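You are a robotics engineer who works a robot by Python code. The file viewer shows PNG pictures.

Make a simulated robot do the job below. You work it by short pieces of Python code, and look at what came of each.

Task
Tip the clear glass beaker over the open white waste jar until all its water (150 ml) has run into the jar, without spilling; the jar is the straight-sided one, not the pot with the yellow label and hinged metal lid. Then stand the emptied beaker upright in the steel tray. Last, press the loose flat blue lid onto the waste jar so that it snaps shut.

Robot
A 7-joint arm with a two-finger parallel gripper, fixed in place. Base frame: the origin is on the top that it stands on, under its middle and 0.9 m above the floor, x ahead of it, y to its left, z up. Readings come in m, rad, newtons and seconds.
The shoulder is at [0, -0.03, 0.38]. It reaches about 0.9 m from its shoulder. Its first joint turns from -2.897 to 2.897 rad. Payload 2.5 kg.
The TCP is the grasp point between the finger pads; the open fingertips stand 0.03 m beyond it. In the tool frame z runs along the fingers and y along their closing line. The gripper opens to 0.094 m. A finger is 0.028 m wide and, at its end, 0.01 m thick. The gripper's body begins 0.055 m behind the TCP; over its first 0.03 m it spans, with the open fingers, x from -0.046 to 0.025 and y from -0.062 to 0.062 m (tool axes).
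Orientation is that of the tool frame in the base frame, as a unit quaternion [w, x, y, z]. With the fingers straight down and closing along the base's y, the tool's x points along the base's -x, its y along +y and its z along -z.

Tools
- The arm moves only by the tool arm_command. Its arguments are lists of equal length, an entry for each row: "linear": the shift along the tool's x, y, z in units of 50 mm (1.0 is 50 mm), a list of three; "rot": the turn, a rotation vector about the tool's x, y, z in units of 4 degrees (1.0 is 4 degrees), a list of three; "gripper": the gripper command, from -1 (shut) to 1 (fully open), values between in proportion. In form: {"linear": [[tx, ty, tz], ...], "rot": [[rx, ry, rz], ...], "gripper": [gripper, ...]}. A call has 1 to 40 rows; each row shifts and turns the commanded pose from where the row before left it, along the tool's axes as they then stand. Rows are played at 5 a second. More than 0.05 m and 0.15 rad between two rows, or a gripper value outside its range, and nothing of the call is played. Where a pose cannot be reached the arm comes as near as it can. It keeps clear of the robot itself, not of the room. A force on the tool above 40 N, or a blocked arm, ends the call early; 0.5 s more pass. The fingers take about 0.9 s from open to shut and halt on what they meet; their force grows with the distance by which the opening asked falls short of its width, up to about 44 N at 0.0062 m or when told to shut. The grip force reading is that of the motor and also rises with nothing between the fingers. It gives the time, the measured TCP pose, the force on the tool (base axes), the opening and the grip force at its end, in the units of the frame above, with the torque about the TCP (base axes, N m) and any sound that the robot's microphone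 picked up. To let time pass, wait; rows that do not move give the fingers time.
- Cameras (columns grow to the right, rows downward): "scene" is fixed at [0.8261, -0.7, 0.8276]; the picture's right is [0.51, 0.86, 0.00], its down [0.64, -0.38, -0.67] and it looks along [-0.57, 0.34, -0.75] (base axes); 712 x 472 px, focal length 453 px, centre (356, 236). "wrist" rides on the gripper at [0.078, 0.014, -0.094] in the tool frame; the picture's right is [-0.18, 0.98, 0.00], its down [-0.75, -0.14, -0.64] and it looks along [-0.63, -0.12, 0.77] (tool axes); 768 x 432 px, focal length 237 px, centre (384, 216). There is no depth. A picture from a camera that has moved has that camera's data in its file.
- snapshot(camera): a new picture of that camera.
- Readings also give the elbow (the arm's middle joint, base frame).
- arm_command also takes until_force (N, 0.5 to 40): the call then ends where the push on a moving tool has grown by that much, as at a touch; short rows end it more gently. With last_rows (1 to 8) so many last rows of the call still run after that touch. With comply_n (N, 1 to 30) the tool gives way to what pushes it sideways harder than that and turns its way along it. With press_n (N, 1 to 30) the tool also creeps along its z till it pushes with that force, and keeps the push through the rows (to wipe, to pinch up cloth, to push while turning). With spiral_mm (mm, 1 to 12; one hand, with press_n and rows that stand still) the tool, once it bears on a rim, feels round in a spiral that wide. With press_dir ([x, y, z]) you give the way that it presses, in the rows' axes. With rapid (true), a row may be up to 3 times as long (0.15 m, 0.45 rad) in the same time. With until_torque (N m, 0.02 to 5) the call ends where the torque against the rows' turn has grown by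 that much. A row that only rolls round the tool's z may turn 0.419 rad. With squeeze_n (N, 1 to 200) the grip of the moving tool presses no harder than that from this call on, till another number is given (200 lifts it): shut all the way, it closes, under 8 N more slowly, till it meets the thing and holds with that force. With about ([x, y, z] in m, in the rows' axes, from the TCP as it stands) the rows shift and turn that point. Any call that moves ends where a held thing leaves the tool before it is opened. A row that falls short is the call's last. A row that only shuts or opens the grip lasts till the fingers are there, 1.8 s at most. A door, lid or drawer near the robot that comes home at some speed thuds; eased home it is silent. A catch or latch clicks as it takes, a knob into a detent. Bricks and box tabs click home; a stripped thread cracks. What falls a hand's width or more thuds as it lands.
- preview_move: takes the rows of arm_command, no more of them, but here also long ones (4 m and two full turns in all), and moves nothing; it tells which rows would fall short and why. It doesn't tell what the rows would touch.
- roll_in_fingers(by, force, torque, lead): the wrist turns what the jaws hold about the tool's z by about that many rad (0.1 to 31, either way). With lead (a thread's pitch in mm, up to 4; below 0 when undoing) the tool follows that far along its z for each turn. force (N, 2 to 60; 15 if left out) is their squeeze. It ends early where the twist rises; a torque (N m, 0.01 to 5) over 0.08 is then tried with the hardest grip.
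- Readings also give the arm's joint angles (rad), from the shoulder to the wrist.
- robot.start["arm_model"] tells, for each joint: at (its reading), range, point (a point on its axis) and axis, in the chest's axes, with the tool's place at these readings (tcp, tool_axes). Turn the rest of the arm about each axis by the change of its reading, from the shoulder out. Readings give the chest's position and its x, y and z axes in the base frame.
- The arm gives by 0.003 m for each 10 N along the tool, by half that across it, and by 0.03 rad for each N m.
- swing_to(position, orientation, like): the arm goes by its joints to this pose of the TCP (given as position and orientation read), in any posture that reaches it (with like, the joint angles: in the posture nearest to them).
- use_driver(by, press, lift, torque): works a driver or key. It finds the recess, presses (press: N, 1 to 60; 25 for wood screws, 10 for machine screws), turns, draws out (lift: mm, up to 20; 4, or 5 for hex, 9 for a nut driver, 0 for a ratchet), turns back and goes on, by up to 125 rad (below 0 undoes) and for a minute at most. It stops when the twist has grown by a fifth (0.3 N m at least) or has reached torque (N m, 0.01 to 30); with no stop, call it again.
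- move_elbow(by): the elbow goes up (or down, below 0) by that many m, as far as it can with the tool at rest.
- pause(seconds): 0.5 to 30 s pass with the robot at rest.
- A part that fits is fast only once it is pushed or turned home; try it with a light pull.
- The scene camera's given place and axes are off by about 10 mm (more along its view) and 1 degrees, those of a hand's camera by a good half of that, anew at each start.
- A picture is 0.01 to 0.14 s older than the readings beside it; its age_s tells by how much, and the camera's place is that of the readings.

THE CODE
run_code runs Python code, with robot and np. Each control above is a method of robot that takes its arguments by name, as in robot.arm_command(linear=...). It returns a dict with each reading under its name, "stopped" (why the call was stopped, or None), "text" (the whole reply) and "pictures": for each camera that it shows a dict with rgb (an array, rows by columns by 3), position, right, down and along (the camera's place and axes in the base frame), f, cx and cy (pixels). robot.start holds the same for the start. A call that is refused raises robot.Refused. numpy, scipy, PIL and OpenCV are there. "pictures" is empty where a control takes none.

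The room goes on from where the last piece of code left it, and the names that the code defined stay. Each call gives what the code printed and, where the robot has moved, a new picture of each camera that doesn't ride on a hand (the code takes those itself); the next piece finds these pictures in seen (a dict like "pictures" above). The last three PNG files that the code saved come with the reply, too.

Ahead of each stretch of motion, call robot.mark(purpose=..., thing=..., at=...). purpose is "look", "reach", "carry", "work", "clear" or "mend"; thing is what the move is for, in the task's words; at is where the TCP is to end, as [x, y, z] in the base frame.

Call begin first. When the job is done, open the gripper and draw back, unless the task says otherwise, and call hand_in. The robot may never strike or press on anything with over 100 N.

Request:
begin()

```text
The code runs in /workdir/runs/start0.
clock: 0.0
position: [0.4009, -0.2725, 0.375]
orientation: [0.0, 0.0, 1.0, 0.0]
ft_force: [-0.7, -0.5, 0.5]
ft_torque: [-0.01, 0.0, 0.02]
width: 0.0943
finger_force: 0.0
joint angles: [0.565, 0.374, 0.03, 1.712, -0.012, 1.056, -0.532]
elbow: [0.1427, -0.1171, 0.7084]
chest position: [0.0001, -0.0003, 0.3789]
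chest axes: [[1.0, 0.0002, 0.0], [-0.0002, 1.0, 0.0], [0.0, 0.0, 1.0]]
at 0 s; pictures: scene
```

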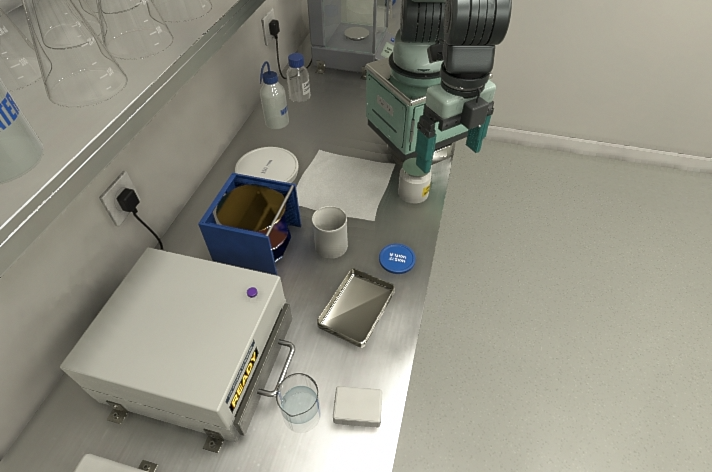

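```python
from PIL import Image
import cv2
print(robot.start.keys())
print(robot.start['arm_model'])
def save(p,name,crop=None,s=1):
    im=Image.fromarray(p['rgb'])
    if crop: im=im.crop(crop)
    im=im.resize((int(im.width*s),int(im.height*s)),Image.BICUBIC)
    im.save(name)
S0=robot.snapshot(camera='scene')['pictures']['scene']
W0=robot.snapshot(camera='wrist')['pictures']['wrist']
for p in (S0,W0): print({k:v for k,v in p.items() if k!='rgb'})
save(S0,'a.png',(260,160,460,320),5)
save(S0,'b.png',(230,300,430,460),5)
save(W0,'c.png',None,2)
```

```text
dict_keys(['stopped', 'text', 'clock', 'position', 'orientation', 'ft_force', 'ft_torque', 'width', 'finger_force', 'joint angles', 'elbow', 'chest position', 'chest axes', 'pictures', 'arm_model'])
{'at': [0.56549, 0.37402, 0.02985, 1.71182, -0.01257, 1.05592, -0.5318], 'range': [[-2.86234, 2.86234], [-1.46608, 2.05949], [-2.56563, 2.56563], [0.03491, 2.56563], [-2.86234, 2.86234], [-2.00713, 2.00713], [-3.00197, 3.00197]], 'point': [[0.0, -0.03, -0.11], [0.0, -0.03, 0.0], [0.0338, -0.0515, 0.1021], [0.1427, -0.1192, 0.3268], [0.2361, -0.1747, 0.3082], [0.4016, -0.272, 0.1996], [0.4016, -0.272, 0.1296]], 'axis': [[0.0, 0.0, -1.0], [0.5359, 0.8443, 0.0], [0.3085, -0.1958, 0.9309], [0.5122, 0.8588, 0.0109], [0.7503, -0.4412, -0.4924], [0.5069, 0.862, 0.0], [0.0, 0.0001, -1.0]], 'slides': [False, False, False, False, False, False, False], 'tcp': [0.4016, -0.272, -0.0054], 'tool_axes': [[-1.0, -0.0001, 0.0], [-0.0001, 1.0, 0.0001], [0.0, 0.0001, -1.0]]}
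{'position': array([ 0.8261, -0.7   ,  0.8276]), 'right': array([0.5119, 0.8591, 0.    ]), 'down': array([ 0.6415, -0.3822, -0.6651]), 'along': array([-0.5714,  0.3404, -0.7468]), 'f': 453.3, 'cx': 356.0, 'cy': 236.0, 'age_s': 0.063}
{'position': array([ 0.3241, -0.2557,  0.4686]), 'right': array([1.830e-01, 9.832e-01, 2.000e-04]), 'down': array([ 0.7538, -0.1404,  0.6419]), 'along': array([ 0.6311, -0.1173, -0.7668]), 'f': 237.1, 'cx': 384.0, 'cy': 216.0, 'age_s': 0.044}
at 0 s; pictures: a.png, b.png, c.png
```

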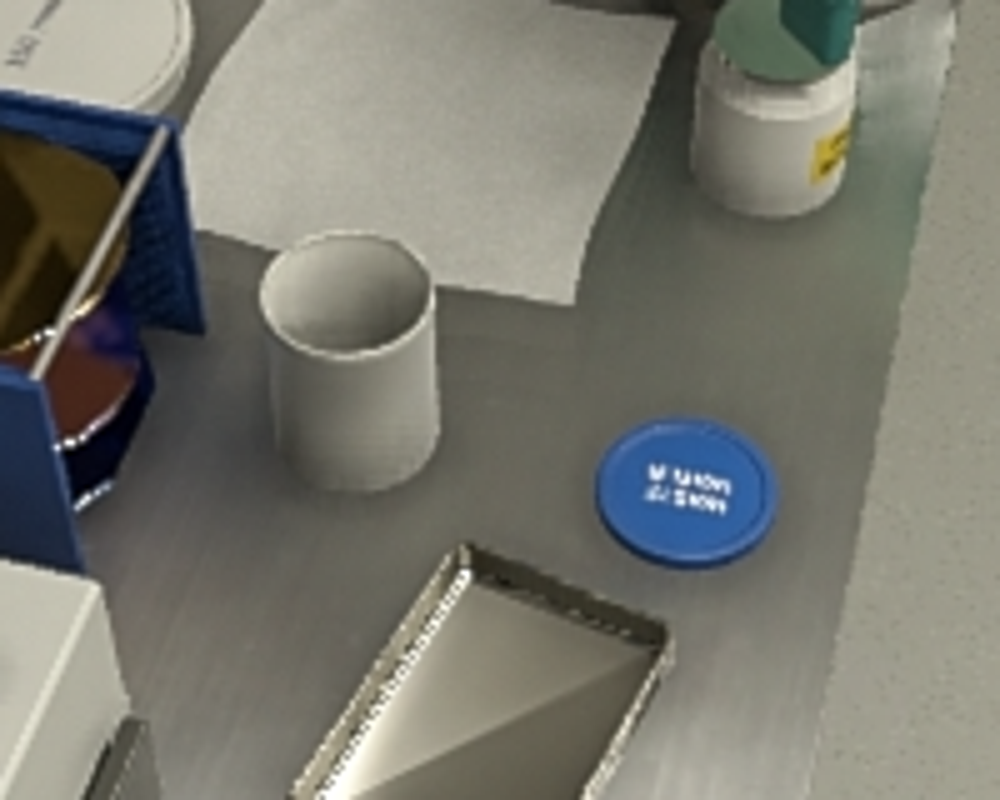

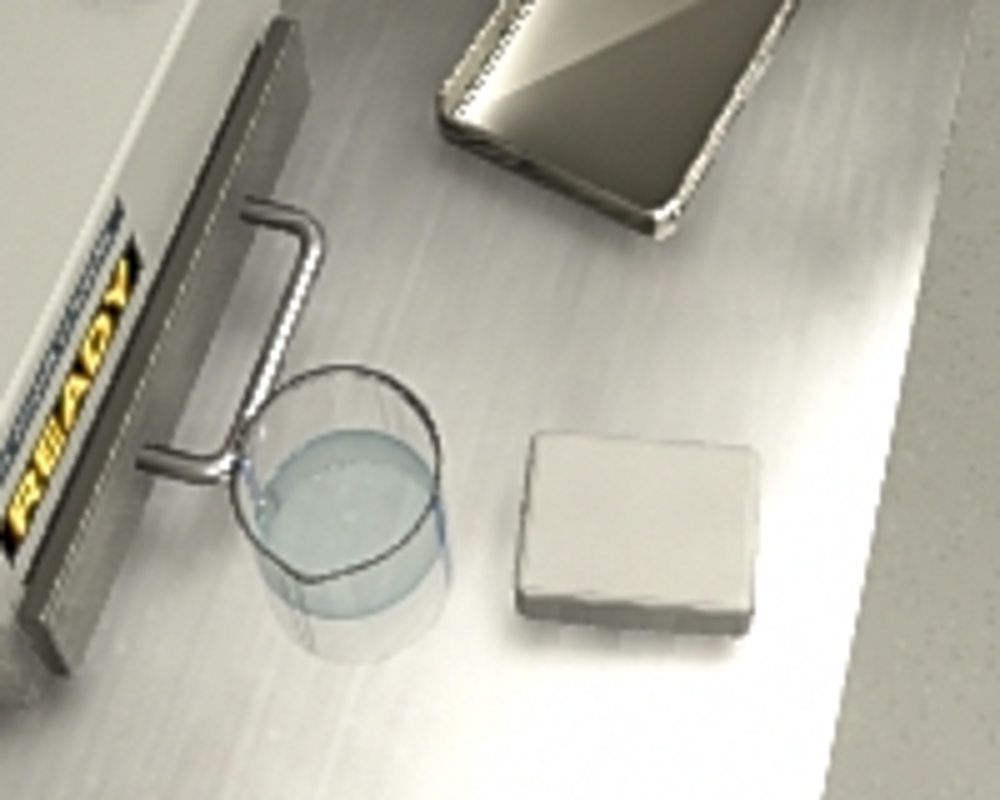

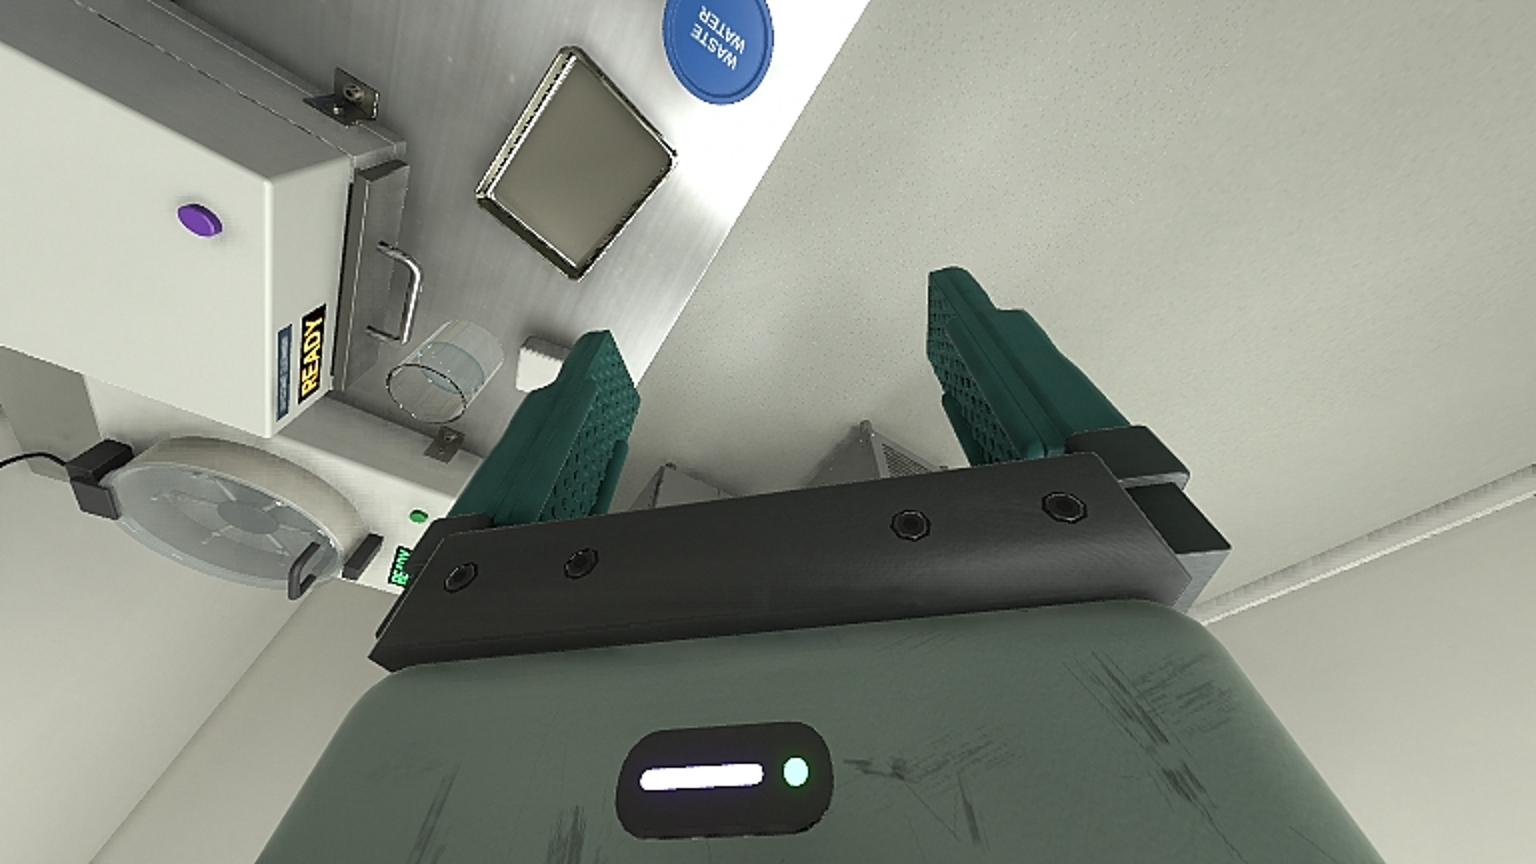

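```python
from scipy.spatial.transform import Rotation as Rot
from scipy.optimize import least_squares
np.set_printoptions(precision=4,suppress=True,linewidth=150)
def ray(p,u,v):
    d=p['along']+p['right']*(u-p['cx'])/p['f']+p['down']*(v-p['cy'])/p['f']
    return d/np.linalg.norm(d)
def onz(p,u,v,z=0):
    d=ray(p,u,v); return p['position']+d*(z-p['position'][2])/d[2]
def proj(p,X):
    X=np.asarray(X,float)-p['position']
    z=X@p['along']
    return np.stack([p['cx']+p['f']*(X@p['right'])/z,p['cy']+p['f']*(X@p['down'])/z],-1)
def tri(obs):
    A=np.zeros((3,3));b=np.zeros(3)
    for p,u,v in obs:
        d=ray(p,u,v);M=np.eye(3)-np.outer(d,d);A+=M;b+=M@p['position']
    X=np.linalg.solve(A,b)
    return X,[proj(p,X)-[u,v] for p,u,v in obs]
print('lid',tri([(S0,260+686/5,160+490/5),(W0,718/2,38/2)]))
print('button',tri([(S0,252,292),(W0,199/2,220/2)]))
print('tray c1',tri([(S0,260+466/5,160+545/5),(W0,570/2,45/2)]))
print('tray c2',tri([(S0,260+674/5,160+628/5),(W0,678/2,157/2)]))
print('tray c3',tri([(S0,230+660/5,300+222/5),(W0,577/2,281/2)]))
print('tray c4',tri([(S0,230+438/5,300+108/5),(W0,475/2,199/2)]))
print('beaker rim',tri([(S0,230+335/5,300+470/5),(W0,427/2,392/2)]))
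print('beaker spout',tri([(S0,230+308/5,300+581/5),(W0,415/2,416/2)]))
print('handle1',tri([(S0,230+243/5,300+208/5),(W0,380/2,246/2)]))
print('handle2',tri([(S0,230+140/5,300+458/5),(W0,370/2,330/2)]))
print('oven top',tri([(S0,281,277),(W0,271/2,182/2)]))
print('jar bottom front',onz(S0,260+360/5,160+491/5))
print('beaker bottom front',onz(S0,230+355/5,300+662/5))
print('table edge',onz(S0,393,470),onz(S0,450,170))
save(W0,'a.png',(170,130,310,230),8)
save(S0,'b.png',(265,360,335,440),12)
save(S0,'c.png',None,2)
```

```text
lid (array([ 0.3196, -0.2905,  0.0291]), [array([-0.2902, -0.0393]), array([0.3662, 0.3122])])
button (array([ 0.3421, -0.6207,  0.1616]), [array([2.35  , 1.8222]), array([-6.6457, -2.2849])])
tray c1 (array([ 0.3031, -0.3943,  0.0381]), [array([0.454, 0.216]), array([-0.8293, -0.6205])])
tray c2 (array([ 0.3844, -0.3404,  0.0359]), [array([0.0797, 0.0361]), array([-0.1388, -0.0806])])
tray c3 (array([ 0.4658, -0.4691,  0.03  ]), [array([1.1674, 0.3384]), array([-1.2764, -0.6259])])
tray c4 (array([ 0.3809, -0.5207,  0.0355]), [array([1.4753, 0.6953]), array([-2.2139, -1.1479])])
beaker rim (array([ 0.5195, -0.6267,  0.0968]), [array([1.8967, 0.8106]), array([-2.1374, -0.6376])])
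beaker spout (array([ 0.545 , -0.6523,  0.0979]), [array([-0.242, -0.106]), array([0.205 , 0.0546])])
handle1 (array([ 0.3959, -0.6084,  0.0586]), [array([2.0379, 1.1359]), array([-3.2836, -1.3486])])
handle2 (array([ 0.4649, -0.6782,  0.0546]), [array([2.8027, 1.4595]), array([-3.6667, -1.158 ])])
oven top (array([ 0.3331, -0.5623,  0.1567]), [array([1.7239, 1.2553]), array([-4.718 , -1.9919])])
jar bottom front [ 0.2239 -0.4067  0.    ]
beaker bottom front [ 0.5418 -0.6436  0.    ]
table edge [ 0.6754 -0.5381  0.    ] [0.1148 0.0311 0.    ]
at 0 s; pictures: a.png, b.png, c.png
```

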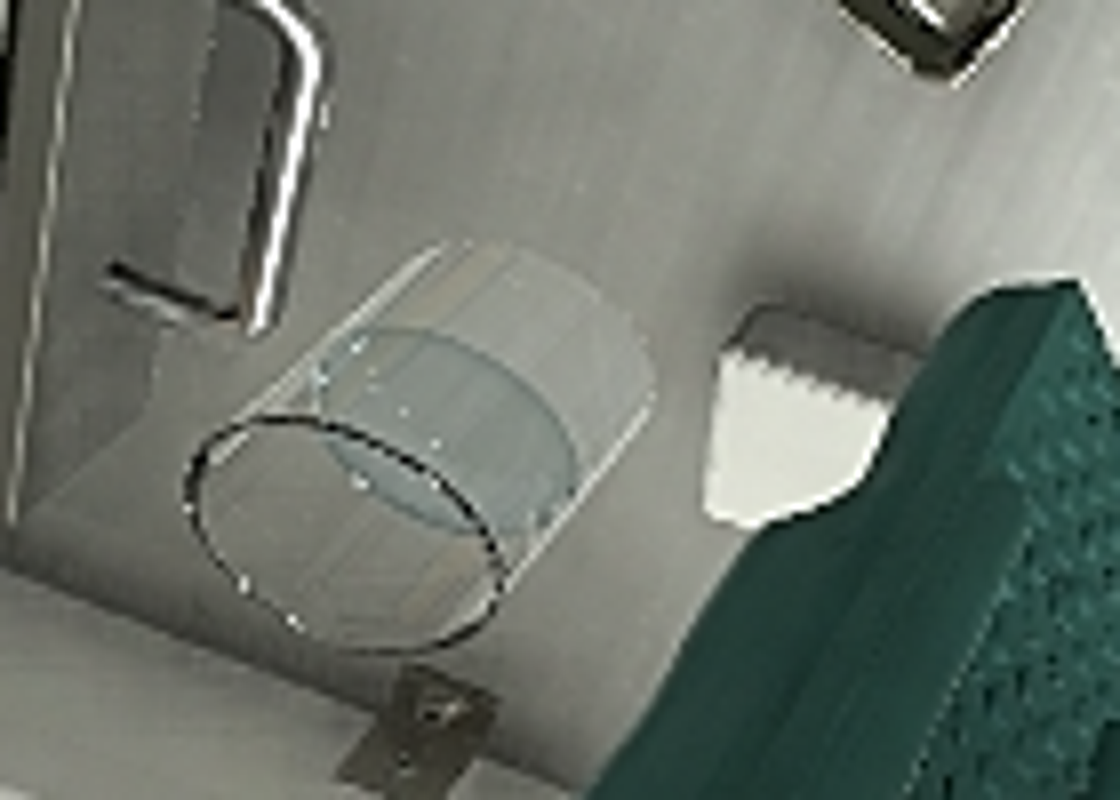

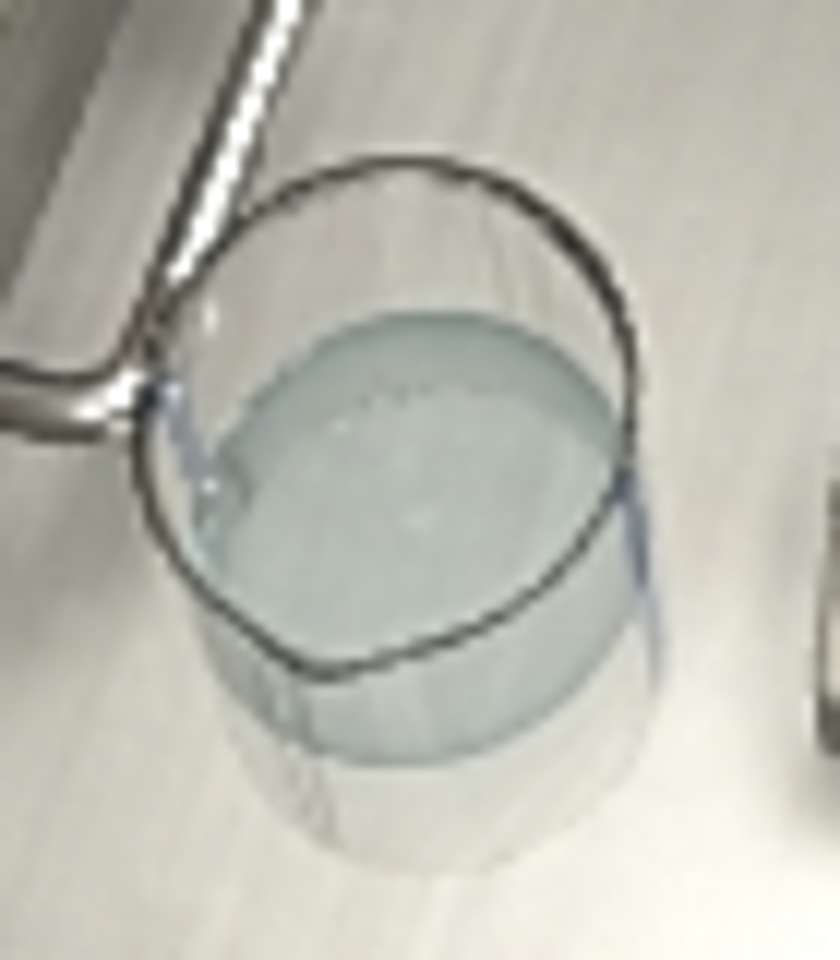

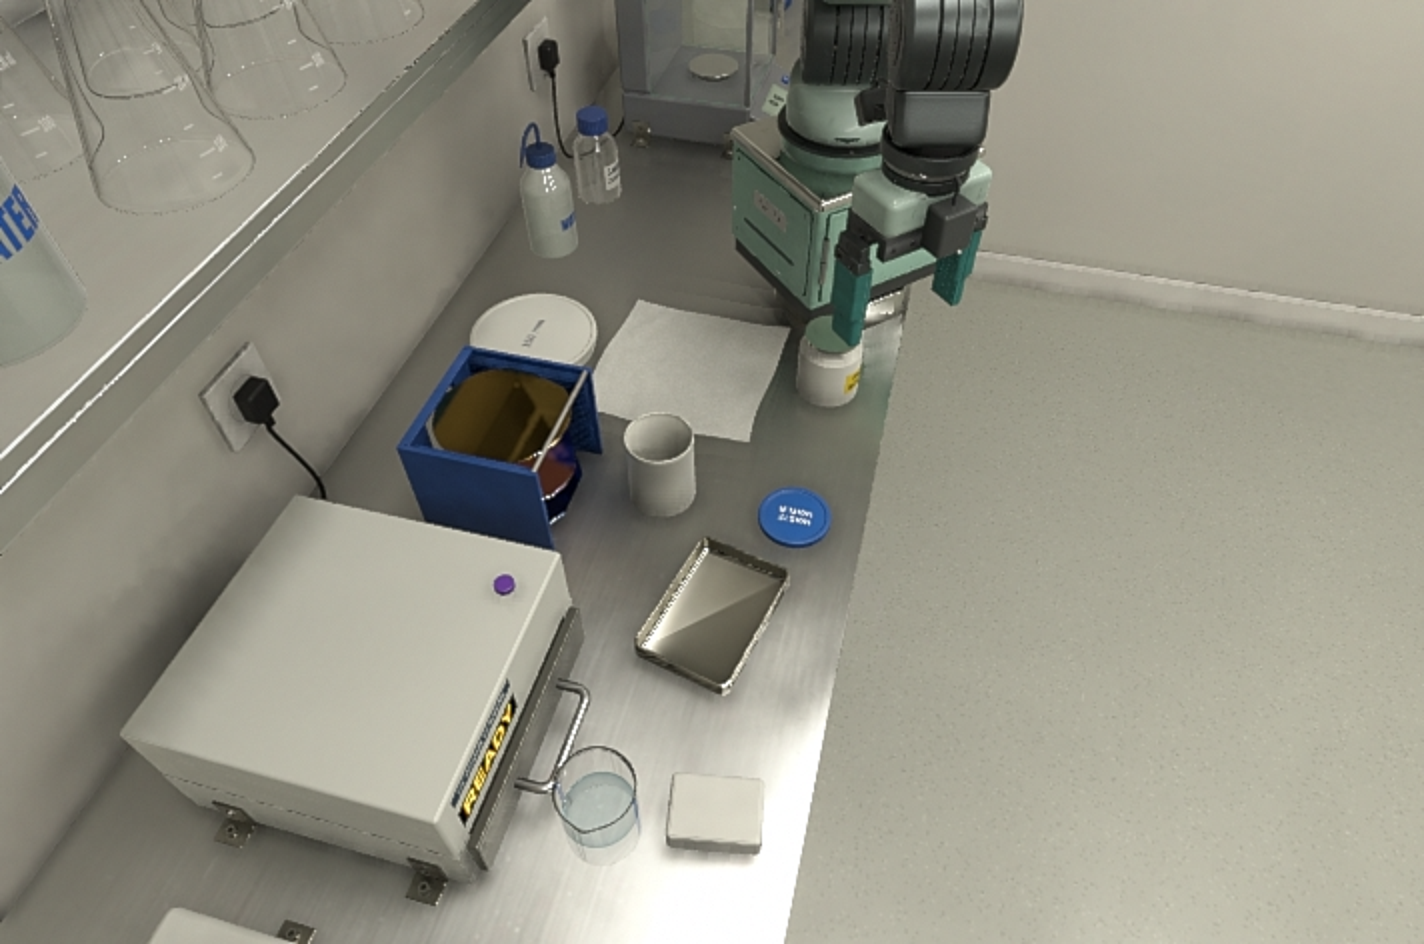

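```python
from PIL import ImageDraw
def grid(p,name,crop,s,pts=None,step=10,lines=None):
    im=Image.fromarray(p['rgb']).crop(crop); im=im.resize((im.width*s,im.height*s),Image.BICUBIC)
    d=ImageDraw.Draw(im)
    for u in range((crop[0]//step+1)*step,crop[2],step):
        d.line([((u-crop[0])*s,0),((u-crop[0])*s,8)],fill=(255,0,0)); d.text(((u-crop[0])*s+2,8),str(u),fill=(255,0,0))
    for v in range((crop[1]//step+1)*step,crop[3],step):
        d.line([(0,(v-crop[1])*s),(8,(v-crop[1])*s)],fill=(255,0,0)); d.text((10,(v-crop[1])*s-5),str(v),fill=(255,0,0))
    if pts is not None:
        for u,v in pts:
            x,y=(u-crop[0])*s,(v-crop[1])*s; d.ellipse([x-1.5,y-1.5,x+1.5,y+1.5],fill=(255,0,255))
    im.save(name)
grid(S0,'a.png',(400,90,510,190),9)
grid(W0,'b.png',(120,10,350,240),5)
grid(S0,'c.png',(190,250,410,470),5)
print('handle corner',tri([(S0,230+228/5,300+468/5),(W0,170+255/8,130+325/8)]))
```

```text
handle corner (array([ 0.4826, -0.6537,  0.054 ]), [array([2.3075, 1.1041]), array([-2.802 , -0.9164])])
at 0 s; pictures: a.png, b.png, c.png
```

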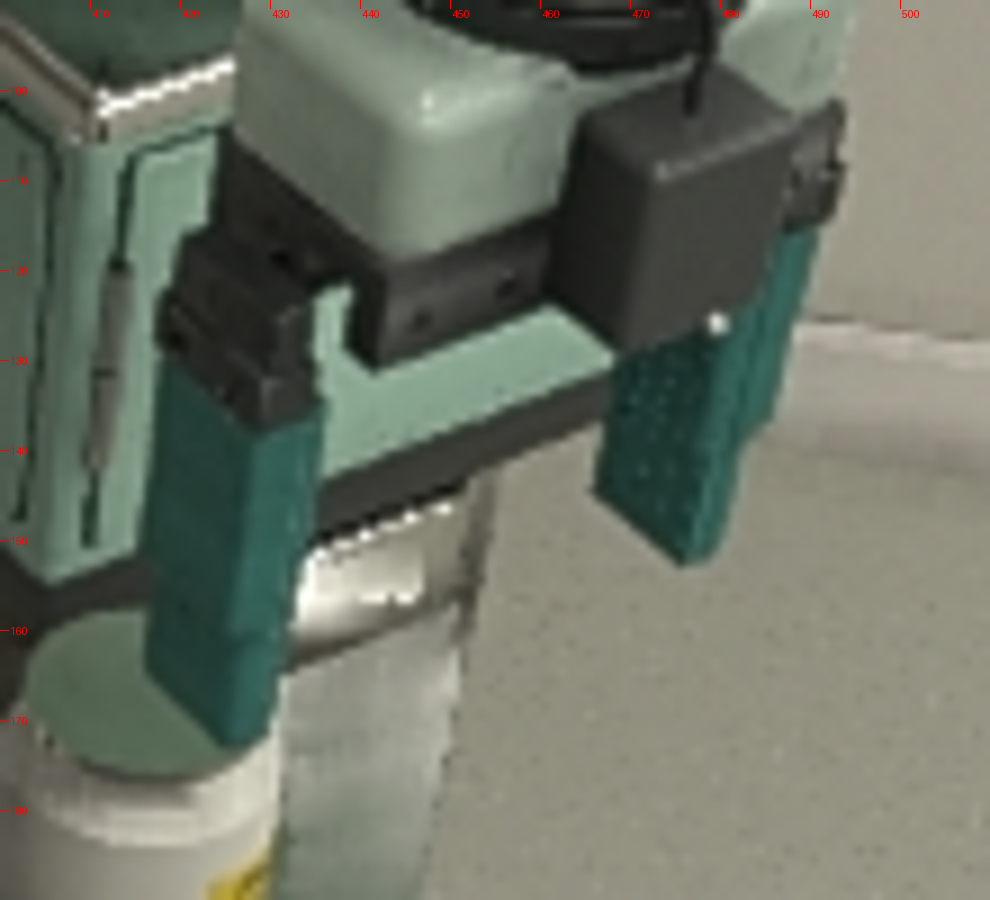

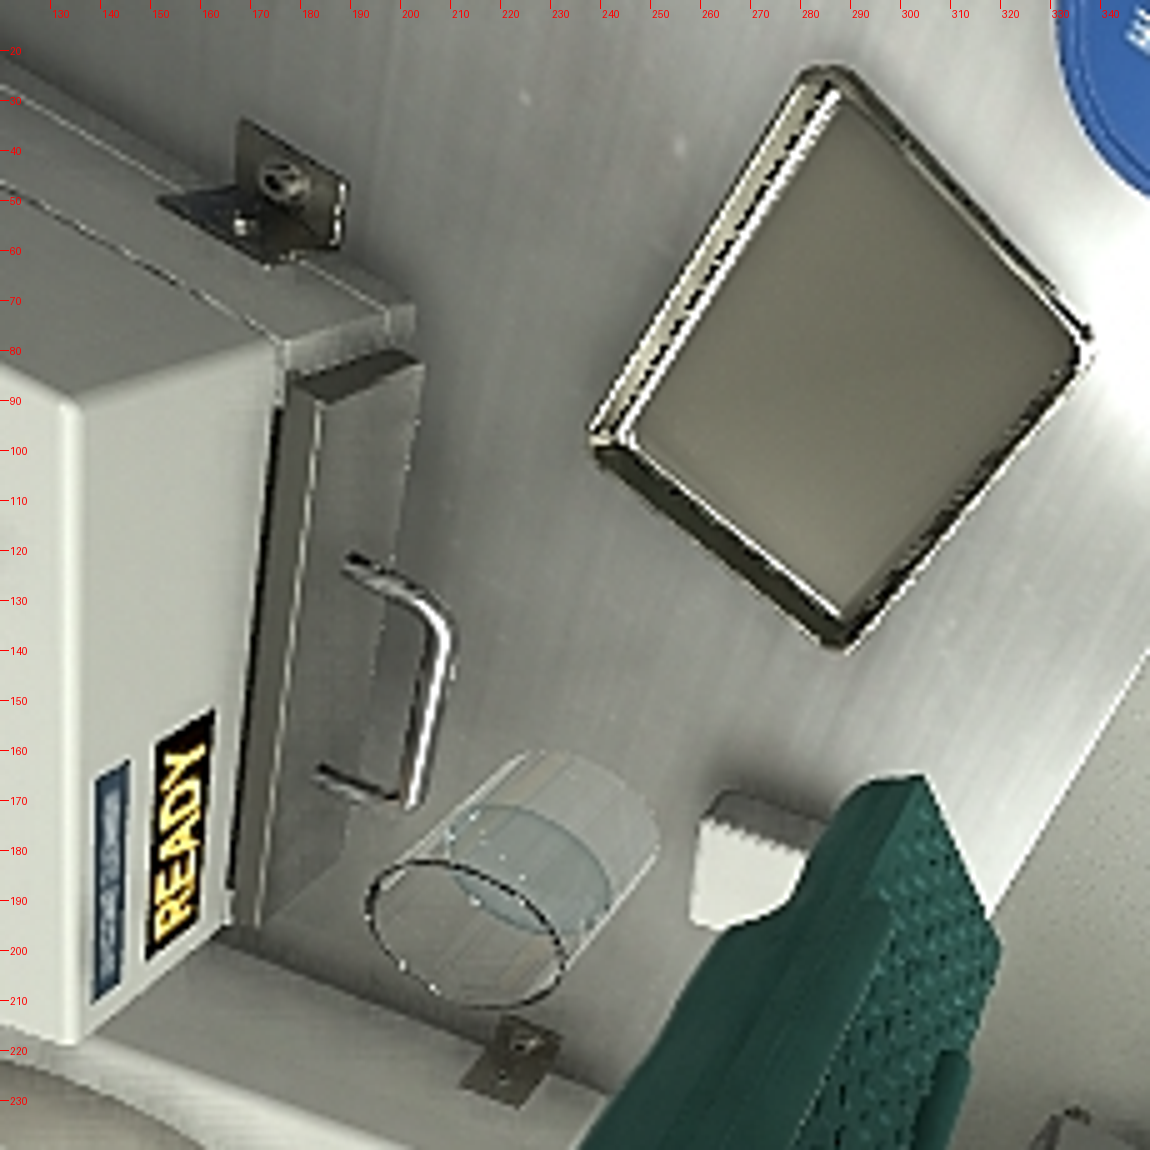

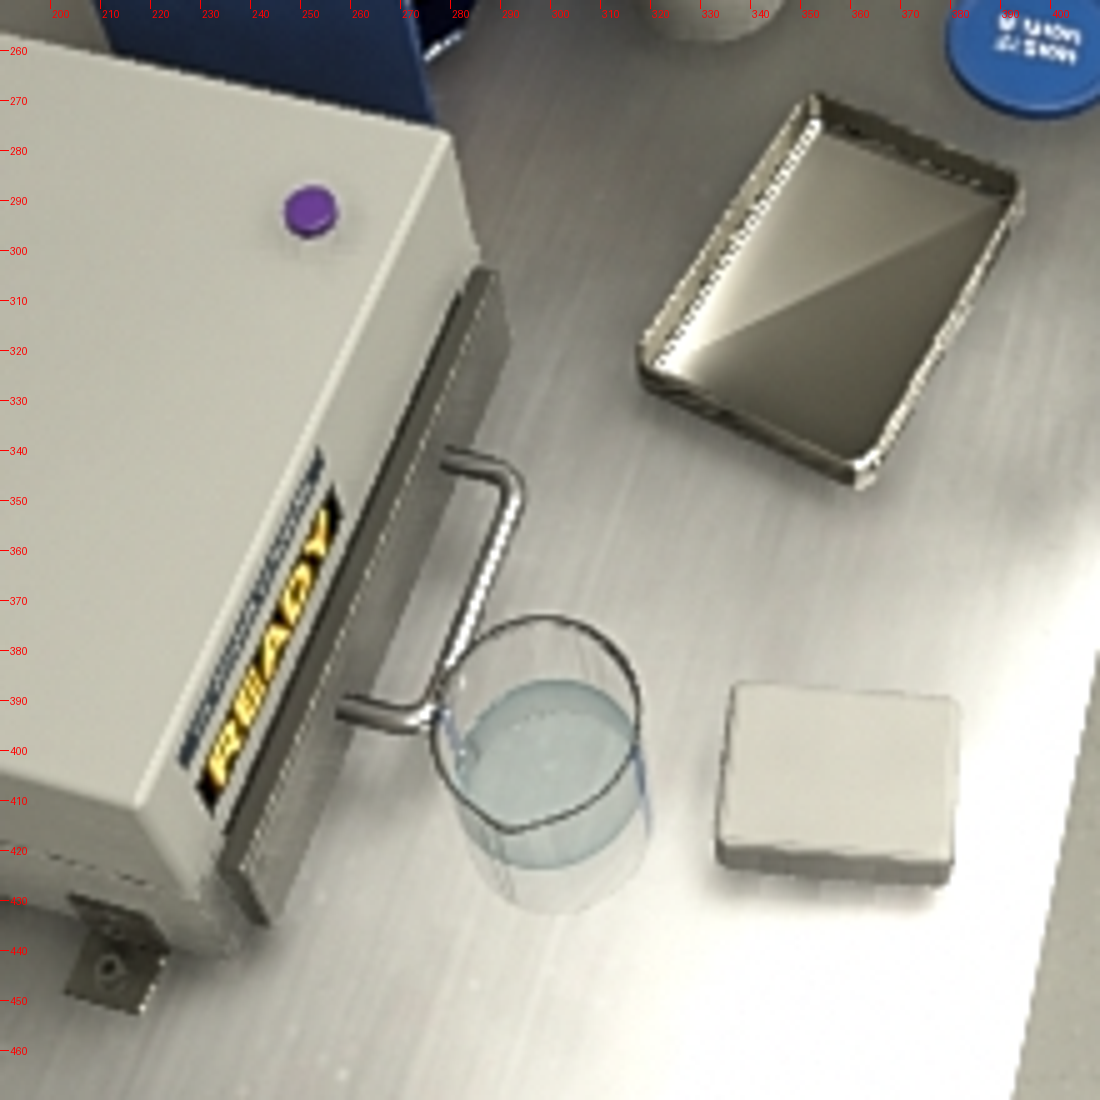

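```python
def q2R(q): return Rot.from_quat([q[1],q[2],q[3],q[0]]).as_matrix()
P0=np.array(robot.start['position']);R0=q2R(robot.start['orientation'])
W0['tcp']=(P0,R0)
def corr(p,c):
    M=np.stack([p['right'],p['down'],p['along']],1)
    M2=M@Rot.from_rotvec(c[3:6]).as_matrix()
    q=dict(p);q['position']=p['position']+M@c[:3];q['right'],q['down'],q['along']=M2.T
    return q
pics={'S0':S0,'W0':W0}
feat={
'button':{'S0':(252.2,291.8),'W0':(99,110.5)},
'ovn':{'S0':(279,276.5),'W0':(134,91)},
'ovf':{'S0':(218,411),'W0':(133.5,218.5)},
'door':{'S0':(289,304.5),'W0':(184,90.5)},
'r1':{'S0':(256.6,346.5),'W0':(150.5,160)},
'r2':{'S0':(258.6,353.5),'W0':(163,151.5)},
'r3':{'S0':(229,406.5),'W0':(149,202)},
'r4':{'S0':(232.3,413),'W0':(160,194)},
'h1':{'S0':(278.5,341.5),'W0':(189.3,122.7)},
'h2':{'S0':(257.8,391.3),'W0':(183.6,164.8)},
't1':{'S0':(352.6,268.6),'W0':(285,22.7)},
't2':{'S0':(394.2,285.5),'W0':(339,78.5)},
't3':{'S0':(362,344),'W0':(288,140.5)},
't4':{'S0':(317.3,321.5),'W0':(237.5,99)},
'blk':{'S0':(337,386.5),'W0':(260.3,174.3)},
'lid':{'S0':(397.2,257.6),'W0':(359,19)},
}
known=[('S0',P0+R0@[.014,.047,.03],(466,144.5)),('S0',P0+R0@[-.014,.047,.03],(476,153)),('S0',P0+R0@[.014,-.057,.03],(416,164)),('S0',P0+R0@[-.014,-.057,.03],(425,173)),
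('W0',P0+R0@[.014,-.047,.03],(304.5,165)),('W0',P0+R0@[-.014,-.047,.03],(320,199)),('W0',P0+R0@[.014,.047,.03],(464.5,136.5)),('W0',P0+R0@[-.014,.047,.03],(463.5,178))]
for k,X,uv in known: print(k,proj(pics[k],X)-uv)
edge={'S0':[(392.4,470),(410,380),(430,273)],'W0':[(317.5,193),(350,139),(435,0)]}
def BA(wk=1.5):
    names=list(feat)
    X0=[tri([(pics[k],*uv) for k,uv in feat[n].items()])[0] for n in names]
    def res(x):
        C={k:corr(p,x[:6] if k[0]=='S' else x[6:12]) for k,p in pics.items()}
        r=list(x[:12]/np.array([.006,.006,.012,.012,.012,.012,.004,.004,.006,.007,.007,.007]))
        for i,n in enumerate(names):
            for k,uv in feat[n].items(): r+=list((proj(C[k],x[14+3*i:17+3*i])-uv)/.7)
        for k,X,uv in known: r+=list((proj(C[k],X)-uv)/wk)
        for k in edge:
            for uv in edge[k]:
                X=onz(C[k],*uv); r.append((X[0]*np.cos(x[12])+X[1]*np.sin(x[12])-x[13])/.003)
        return np.array(r)
    s=least_squares(res,np.r_[np.zeros(12),np.pi/4,.1,np.ravel(X0)],loss='soft_l1')
    print('cost',s.cost,'\n',s.x[:6],s.x[6:12],np.degrees(s.x[12]),s.x[13])
    return s.x[:6],s.x[6:12],{n:s.x[14+3*i:17+3*i] for i,n in enumerate(names)}
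cs,cw,F=BA()
ab=lambda X:np.array([(X[0]-X[1])/2**.5,(X[0]+X[1])/2**.5,X[2]])
for n in F: print(n,F[n],ab(F[n]))
for k,X,uv in known: print(k,proj(corr(pics[k],cs if k[0]=='S' else cw),X)-uv)
grid(S0,'a.png',(300,195,365,265),14)
grid(S0,'b.png',(370,235,425,285),16)
grid(W0,'c.png',(320,0,400,60),12)
```

```text
S0 [-2.7774  8.144 ]
S0 [-1.9267  8.6395]
S0 [-2.5478  9.0746]
S0 [-1.2684  9.9645]
W0 [-6.1549 12.4963]
W0 [-4.5553 14.1228]
W0 [-5.9273 13.8412]
W0 [-5.6198 13.8429]
cost 6.403308364568422 
 [ 0.0011  0.0054 -0.0018 -0.0134 -0.0049 -0.0079] [-0.0029  0.0076 -0.0003 -0.0035 -0.0033  0.0016] 45.00773385250861 0.10014520838079047
button [ 0.3517 -0.6327  0.1575] [ 0.6961 -0.1987  0.1575]
ovn [ 0.3409 -0.5768  0.1505] [ 0.6489 -0.1668  0.1505]
ovf [ 0.519  -0.7545  0.151 ] [ 0.9005 -0.1665  0.151 ]
door [ 0.3573 -0.5739  0.0767] [ 0.6585 -0.1532  0.0767]
r1 [ 0.4339 -0.6644  0.1222] [ 0.7766 -0.163   0.1222]
r2 [ 0.4325 -0.6644  0.0931] [ 0.7757 -0.164   0.0931]
r3 [ 0.5073 -0.7394  0.12  ] [ 0.8816 -0.1641  0.12  ]
r4 [ 0.5079 -0.7395  0.0929] [ 0.8821 -0.1638  0.0929]
h1 [ 0.4057 -0.621   0.052 ] [ 0.726  -0.1522  0.052 ]
h2 [ 0.4757 -0.6907  0.0513] [ 0.8247 -0.152   0.0513]
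t1 [ 0.3092 -0.4048  0.0231] [ 0.5048 -0.0676  0.0231]
t2 [ 0.3932 -0.3493  0.0221] [0.525  0.0311 0.0221]
t3 [ 0.477  -0.4799  0.0234] [ 0.6766 -0.002   0.0234]
t4 [ 0.3901 -0.5326  0.0252] [ 0.6524 -0.1008  0.0252]
blk [ 0.5311 -0.5645  0.0346] [ 0.7747 -0.0236  0.0346]
lid [ 0.3254 -0.2973  0.0114] [0.4403 0.0198 0.0114]
S0 [-0.3621 -0.4225]
S0 [0.3967 0.1197]
S0 [-0.4693  0.078 ]
S0 [0.7038 0.9905]
W0 [-0.4057 -0.7542]
W0 [0.6752 2.1504]
W0 [-0.062 -0.848]
W0 [-0.3358  0.7921]
at 0 s; pictures: a.png, b.png, c.png
```

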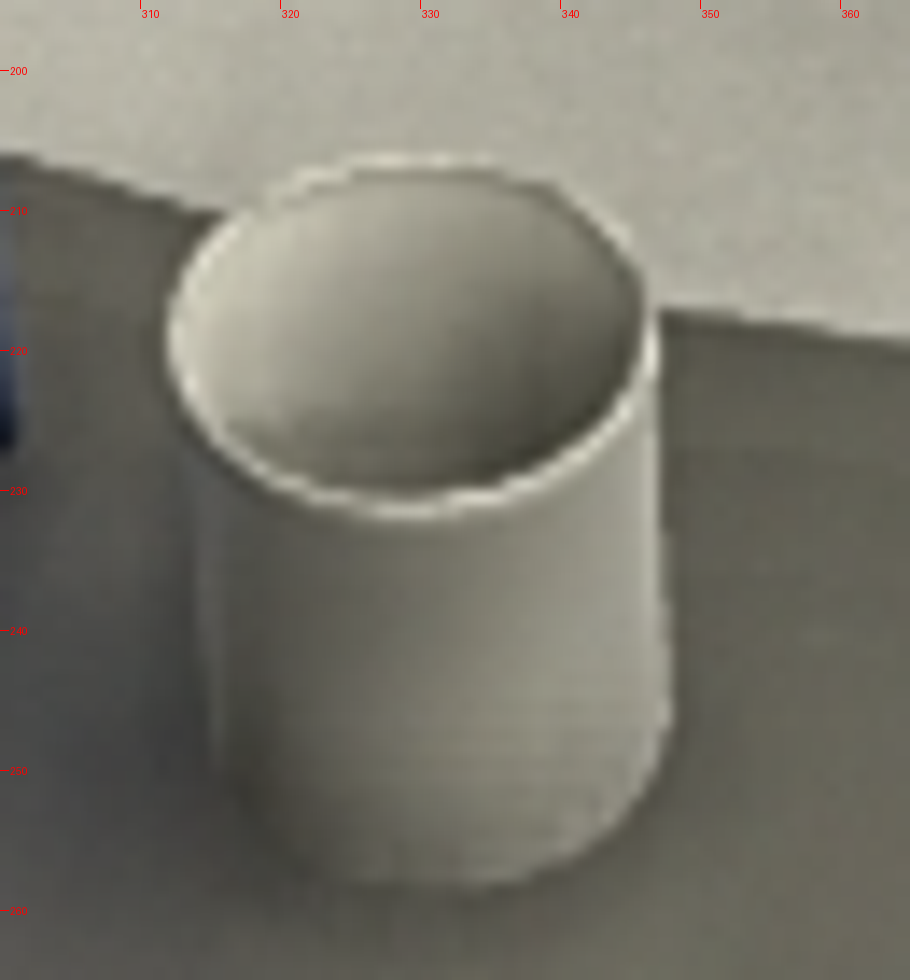

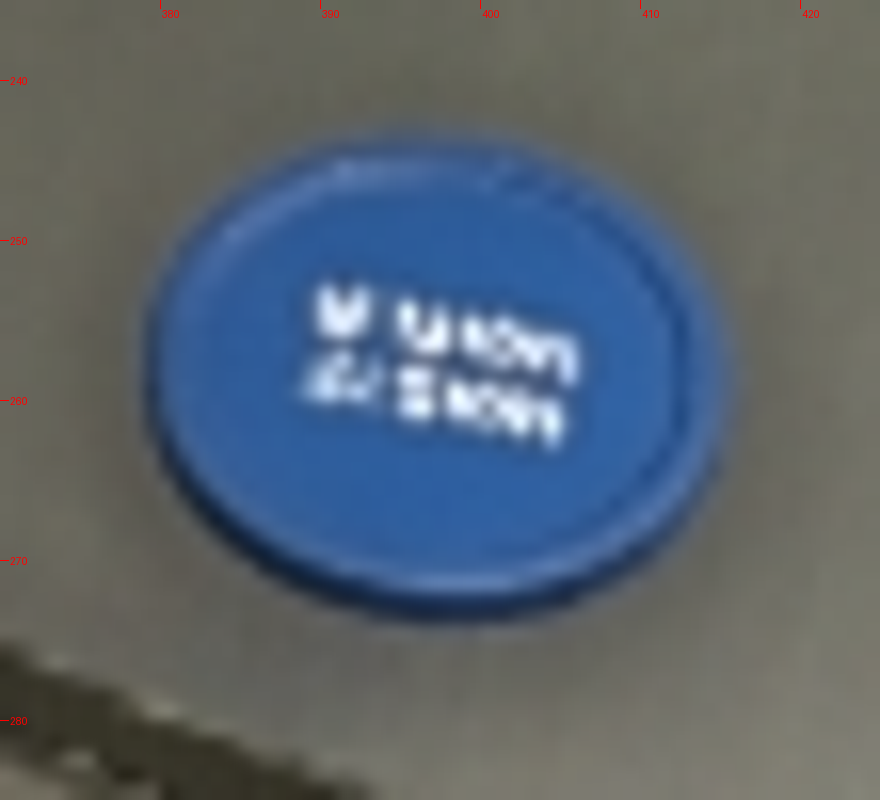

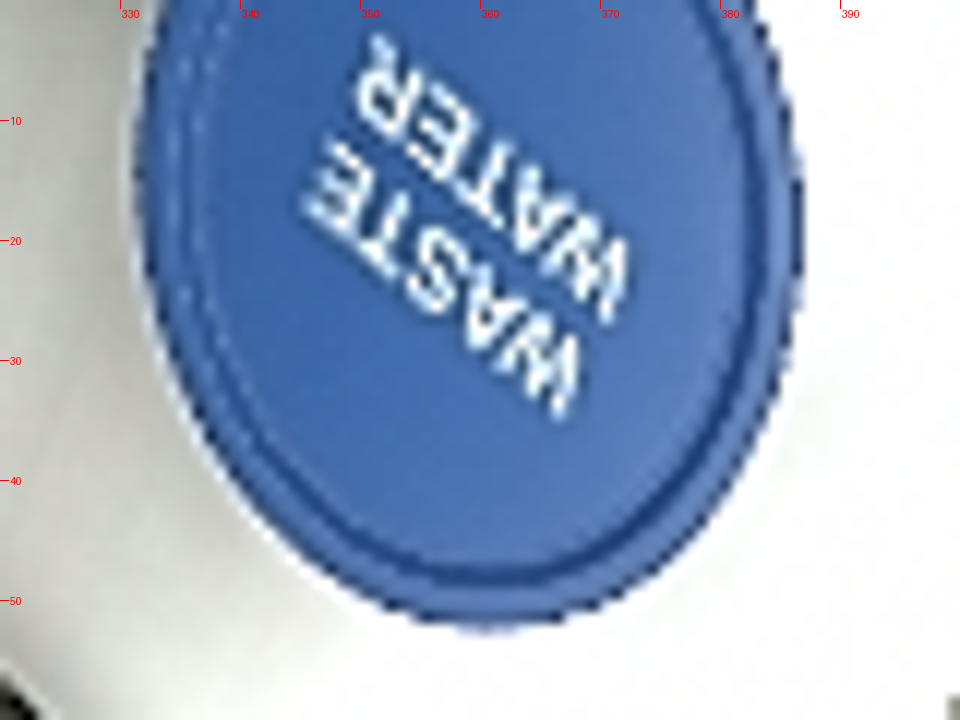

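```python
S=corr(S0,cs);W=corr(W0,cw)
def px(o,s,L): return [(o[0]+x/s,o[1]+y/s) for x,y in L]
jar_top_S=px((300,195),14,[(166,335),(185,262),(240,207),(330,162),(415,152),(500,160),(570,186),(635,245),(659,330),(630,420),(560,480),(480,511),(410,519),(320,507),(240,470),(185,408)])
jar_bot_S=px((300,195),14,[(672,722),(655,782),(610,835),(540,872),(460,886),(380,880),(300,852),(240,800)])
bk_top_S=px((265,360),12,[(405,160),(500,182),(580,250),(628,360),(622,470),(560,570),(135,450),(160,320),(230,225),(310,180),(165,545)])
bk_bot_S=px((265,360),12,[(430,876),(520,860),(600,805),(650,720),(330,850),(255,785)])
bk_wat_S=px((265,360),12,[(430,312),(530,340),(610,425),(630,640),(540,730),(400,768),(280,730),(205,620),(230,440),(320,340)])
bk_top_W=px((170,130),8,[(190,490),(215,440),(280,418),(360,436),(440,485),(490,545),(497,600),(450,642),(215,555),(250,590)])
bk_bot_W=px((170,130),8,[(470,240),(540,255),(610,300),(650,360),(655,395)])
bk_wat_W=px((170,130),8,[(320,370),(380,328),(460,345),(540,405),(578,470),(545,525)])
lid_top_S=px((370,235),16,[(147,340),(185,235),(280,160),(420,132),(560,157),(680,240),(735,365),(700,490),(600,570),(460,597),(310,567),(190,470)])
lid_W=px((320,0),12,[(150,10),(133,150),(150,310),(215,465),(330,580),(490,632),(640,590),(750,470),(803,280),(795,130),(755,10)])
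def cres(p,pts,c,z,r): return [np.linalg.norm(onz(p,u,v,z)[:2]-c)-r for u,v in pts]
s=least_squares(lambda x:np.array(cres(S,jar_top_S,x[:2],x[2],x[3])+cres(S,jar_bot_S,x[:2],0,x[3]))*1e3,[.2,-.4,.1,.04]);print('jar',s.x,ab(s.x),s.fun.std());JAR=s.x
s=least_squares(lambda x:np.array(cres(S,bk_top_S,x[:2],x[2],x[3])+cres(S,bk_bot_S,x[:2],0,x[4])+cres(W,bk_top_W,x[:2],x[2],x[3])+cres(W,bk_bot_W,x[:2],0,x[4])+cres(W,bk_wat_W,x[:2],x[5],x[6])+cres(S,bk_wat_S,x[:2],x[5],x[6]))*1e3,[.52,-.63,.1,.035,.035,.04,.033]);print('beaker',s.x,ab(s.x),s.fun.std());BK=s.x
sp=onz(S,265+320/12,360+675/12,BK[2]);print('spout',sp,sp[:2]-BK[:2],np.linalg.norm(sp[:2]-BK[:2]),np.degrees(np.arctan2(*(sp[:2]-BK[:2])[::-1])))
s=least_squares(lambda x:np.array(cres(S,lid_top_S,x[:2],x[2],x[3])+cres(W,lid_W,x[:2],x[2],x[3]))*1e3,[.32,-.3,.01,.04]);print('lid',s.x,ab(s.x),s.fun.std());LID=s.x
X,_=tri([(S,230+228/5,300+468/5),(W,170+255/8,130+325/8)]);print('handle corner',X,ab(X))
for uv in [(295,348),(290,362),(283,380)]: print('bar outer',ab(onz(S,*uv,.0517)))
print('cassette foot',ab(onz(S,301,227)))
for z in (.12,.14,.16,.18): print(z,ab(onz(S,295,184,z)),ab(onz(S,268,237,z)))
for uv in [(337,386.5),(382,389.5),(380.5,422.5),(333,418)]: print('block',ab(onz(S,*uv,.03)))
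print('block foot',ab(onz(S,379,427)),'pot',ab(onz(S,415,203)))
print('centrifuge bracket',ab(onz(S,150,466)),ab(onz(W,224,218)))
```

```text
jar [ 0.2097 -0.4051  0.0925  0.0396] [ 0.4347 -0.1381  0.0925] 0.5793279770724934
beaker [ 0.5332 -0.6378  0.0974  0.0343  0.0309  0.0508  0.0321] [ 0.828  -0.074   0.0974] 0.8990889996616955
spout [ 0.5612 -0.6606  0.0974] [ 0.028  -0.0228] 0.0360813105771452 -39.168673027143335
lid [ 0.3263 -0.297   0.0128  0.0418] [0.4407 0.0207 0.0128] 0.685035661410066
handle corner [ 0.4944 -0.6655  0.0499] [ 0.8201 -0.121   0.0499]
bar outer [ 0.7307 -0.1175  0.0517]
bar outer [ 0.7592 -0.1168  0.0517]
bar outer [ 0.7944 -0.117   0.0517]
cassette foot [ 0.398 -0.227  0.   ]
0.12 [ 0.3759 -0.2378  0.12  ] [ 0.5412 -0.237   0.12  ]
0.14 [ 0.396  -0.2284  0.14  ] [ 0.5566 -0.2277  0.14  ]
0.16 [ 0.4161 -0.2191  0.16  ] [ 0.572  -0.2184  0.16  ]
0.18 [ 0.4361 -0.2098  0.18  ] [ 0.5874 -0.2091  0.18  ]
block [ 0.7729 -0.0244  0.03  ]
block [0.7576 0.0552 0.03  ]
block [0.8147 0.0653 0.03  ]
block [ 0.8282 -0.0154  0.03  ]
block foot [0.8128 0.0635 0.    ] pot [0.2443 0.0289 0.    ]
centrifuge bracket [ 0.9721 -0.2928  0.    ] [ 0.9902 -0.0708  0.    ]
at 0 s; pictures: none, as the robot has not moved
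```

```python
from scipy.spatial.transform import Slerp
def RT(yaw,pitch):
    y,p=np.radians([yaw,pitch])
    z=np.array([np.cos(y)*np.cos(p),np.sin(y)*np.cos(p),-np.sin(p)]);Y=np.array([-np.sin(y),np.cos(y),0])
    return np.stack([np.cross(Y,z),Y,z],1)
st={'p':P0.copy(),'R':R0.copy(),'last':robot.start}
def rows(poses,p=None,R=None):
    p=st['p'] if p is None else p;R=st['R'] if R is None else R
    L=[];Q=[]
    for p2,R2 in poses:
        L.append((R.T@(p2-p)/.05).tolist());Q.append((Rot.from_matrix(R.T@R2).as_rotvec()/np.radians(4)).tolist());p,R=p2,R2
    return L,Q
def gl(g,n): return [float(g)]*n if np.isscalar(g) else [float(x) for x in g]
def prev(poses,g=1):
    L,Q=rows(poses)
    print('n',len(L),'max step mm',50*np.linalg.norm(L,axis=1).max(),'max rad',np.radians(4)*np.linalg.norm(Q,axis=1).max())
    print(robot.preview_move(linear=L,rot=Q,gripper=gl(g,len(L)))['text'])
def go(poses,g,**kw):
    L,Q=rows(poses)
    r=robot.arm_command(linear=L,rot=Q,gripper=gl(g,len(L)),**kw)
    p,R=np.array(r['position']),q2R(r['orientation'])
    print(r['text']);print('err mm',1e3*(p-poses[-1][0]),'deg',np.degrees(Rot.from_matrix(R@poses[-1][1].T).as_rotvec()))
    st['last']=r;st['mp'],st['mR']=p,R
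    if r['stopped']: st['p'],st['R']=p,R
    else: st['p'],st['R']=poses[-1]
    return r
def ease(n):
    t=np.arange(1,n+1)/n; return (1-np.cos(np.pi*t))/2
def bez(C,s):
    C=[np.array(c,float) for c in C]
    while len(C)>1: C=[a+(b-a)*s for a,b in zip(C,C[1:])]
    return C[0]
def sm(t): t=np.clip(t,0,1); return t*t*(3-2*t)
def path(C,Ra,Rb,n,r0=0,r1=1):
    u=np.linspace(0,1,300);X=np.array([bez(C,s) for s in u]);l=np.r_[0,np.cumsum(np.linalg.norm(np.diff(X,axis=0),axis=1))];l/=l[-1]
    sl=Slerp([0,1],Rot.from_matrix([Ra,Rb]))
    return [(bez(C,np.interp(s,l,u)),sl(float(np.clip((s-r0)/(r1-r0),0,1))).as_matrix()) for s in ease(n)]
def snapW(name):
    p=robot.snapshot(camera='wrist')['pictures']['wrist'];p['tcp']=(st['mp'],st['mR']);pics[name]=p;return p
def circ(c,z,r,n=60):
    t=np.linspace(0,2*np.pi,n,endpoint=False);return np.stack([c[0]+r*np.cos(t),c[1]+r*np.sin(t),z+0*t],1)
s=least_squares(lambda x:np.array(cres(S,bk_top_S,x[:2],BK[2],x[2]))*1e3,[.52,-.63,.035]);d=sp[:2]-s.x[:2];print(s.x,np.linalg.norm(d),np.degrees(np.arctan2(d[1],d[0])))
Rg=RT(-45,35);Cg=np.array([BK[0],BK[1],.078]);Pg=Cg-.008*Rg[:,2];Ppre=Pg-.09*Rg[:,2]
T1=path([P0,Ppre-.10*Rg[:,2]+[0,0,.02],Ppre],R0,Rg,16)
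prev(T1+[(Pg,Rg)])
prev(T1)
```

```text
[ 0.5321 -0.6376  0.0339] 0.037062957479575366 -38.366025608283465
n 17 max step mm 90.00000000000003 max rad 0.11905850607493813
every row is in reach
n 16 max step mm 39.28863339309013 max rad 0.11905850607493813
every row is in reach
at 0 s; pictures: scene
```

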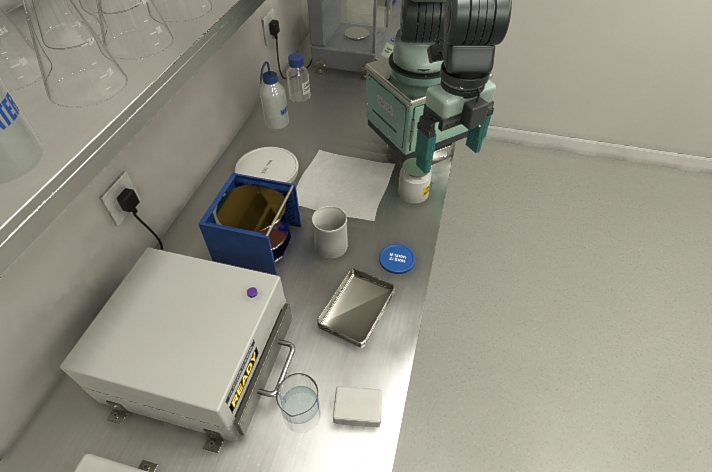

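```python
Rg=RT(-43,35);Pg=Cg-.008*Rg[:,2];Ppre=Pg-.09*Rg[:,2]
T1=path([P0,Ppre-.10*Rg[:,2]+[0,0,.02],Ppre],R0,Rg,16)
robot.mark(purpose='reach',thing='clear glass beaker',at=Pg.tolist())
r=go(T1,1)
W1=snapW('W1');S1=robot.snapshot(camera='scene')['pictures']['scene']
Wc=corr(W1,cw)
grid(W1,'a.png',(100,0,640,330),3,pts=np.r_[proj(Wc,circ(BK,BK[2],BK[3],30)),proj(Wc,circ(BK,0,.033,30))],step=20)
grid(S1,'b.png',(230,180,460,450),4)
```

```text
clock: 3.7
position: [0.4756, -0.5831, 0.1344]
orientation: [0.428, 0.322, 0.828, -0.168]
ft_force: [0.4, -0.3, -0.2]
ft_torque: [0.01, -0.01, -0.01]
width: 0.0943
finger_force: 0.1
joint angles: [1.185, 1.208, 0.482, 1.396, 0.194, -0.344, -0.695]
elbow: [0.1489, -0.352, 0.4818]
joints allow a turn about the tool's z of: [5.411, -5.236]
chest position: [0.0001, -0.0003, 0.3789]
chest axes: [[1.0, 0.0, 0.0], [0.0, 1.0, 0.0], [0.0, 0.0, 1.0]]
err mm [ 1.1238 -0.0473  0.1895] deg [0.0771 0.3005 0.4223]
at 4 s; pictures: scene, a.png, b.png
```

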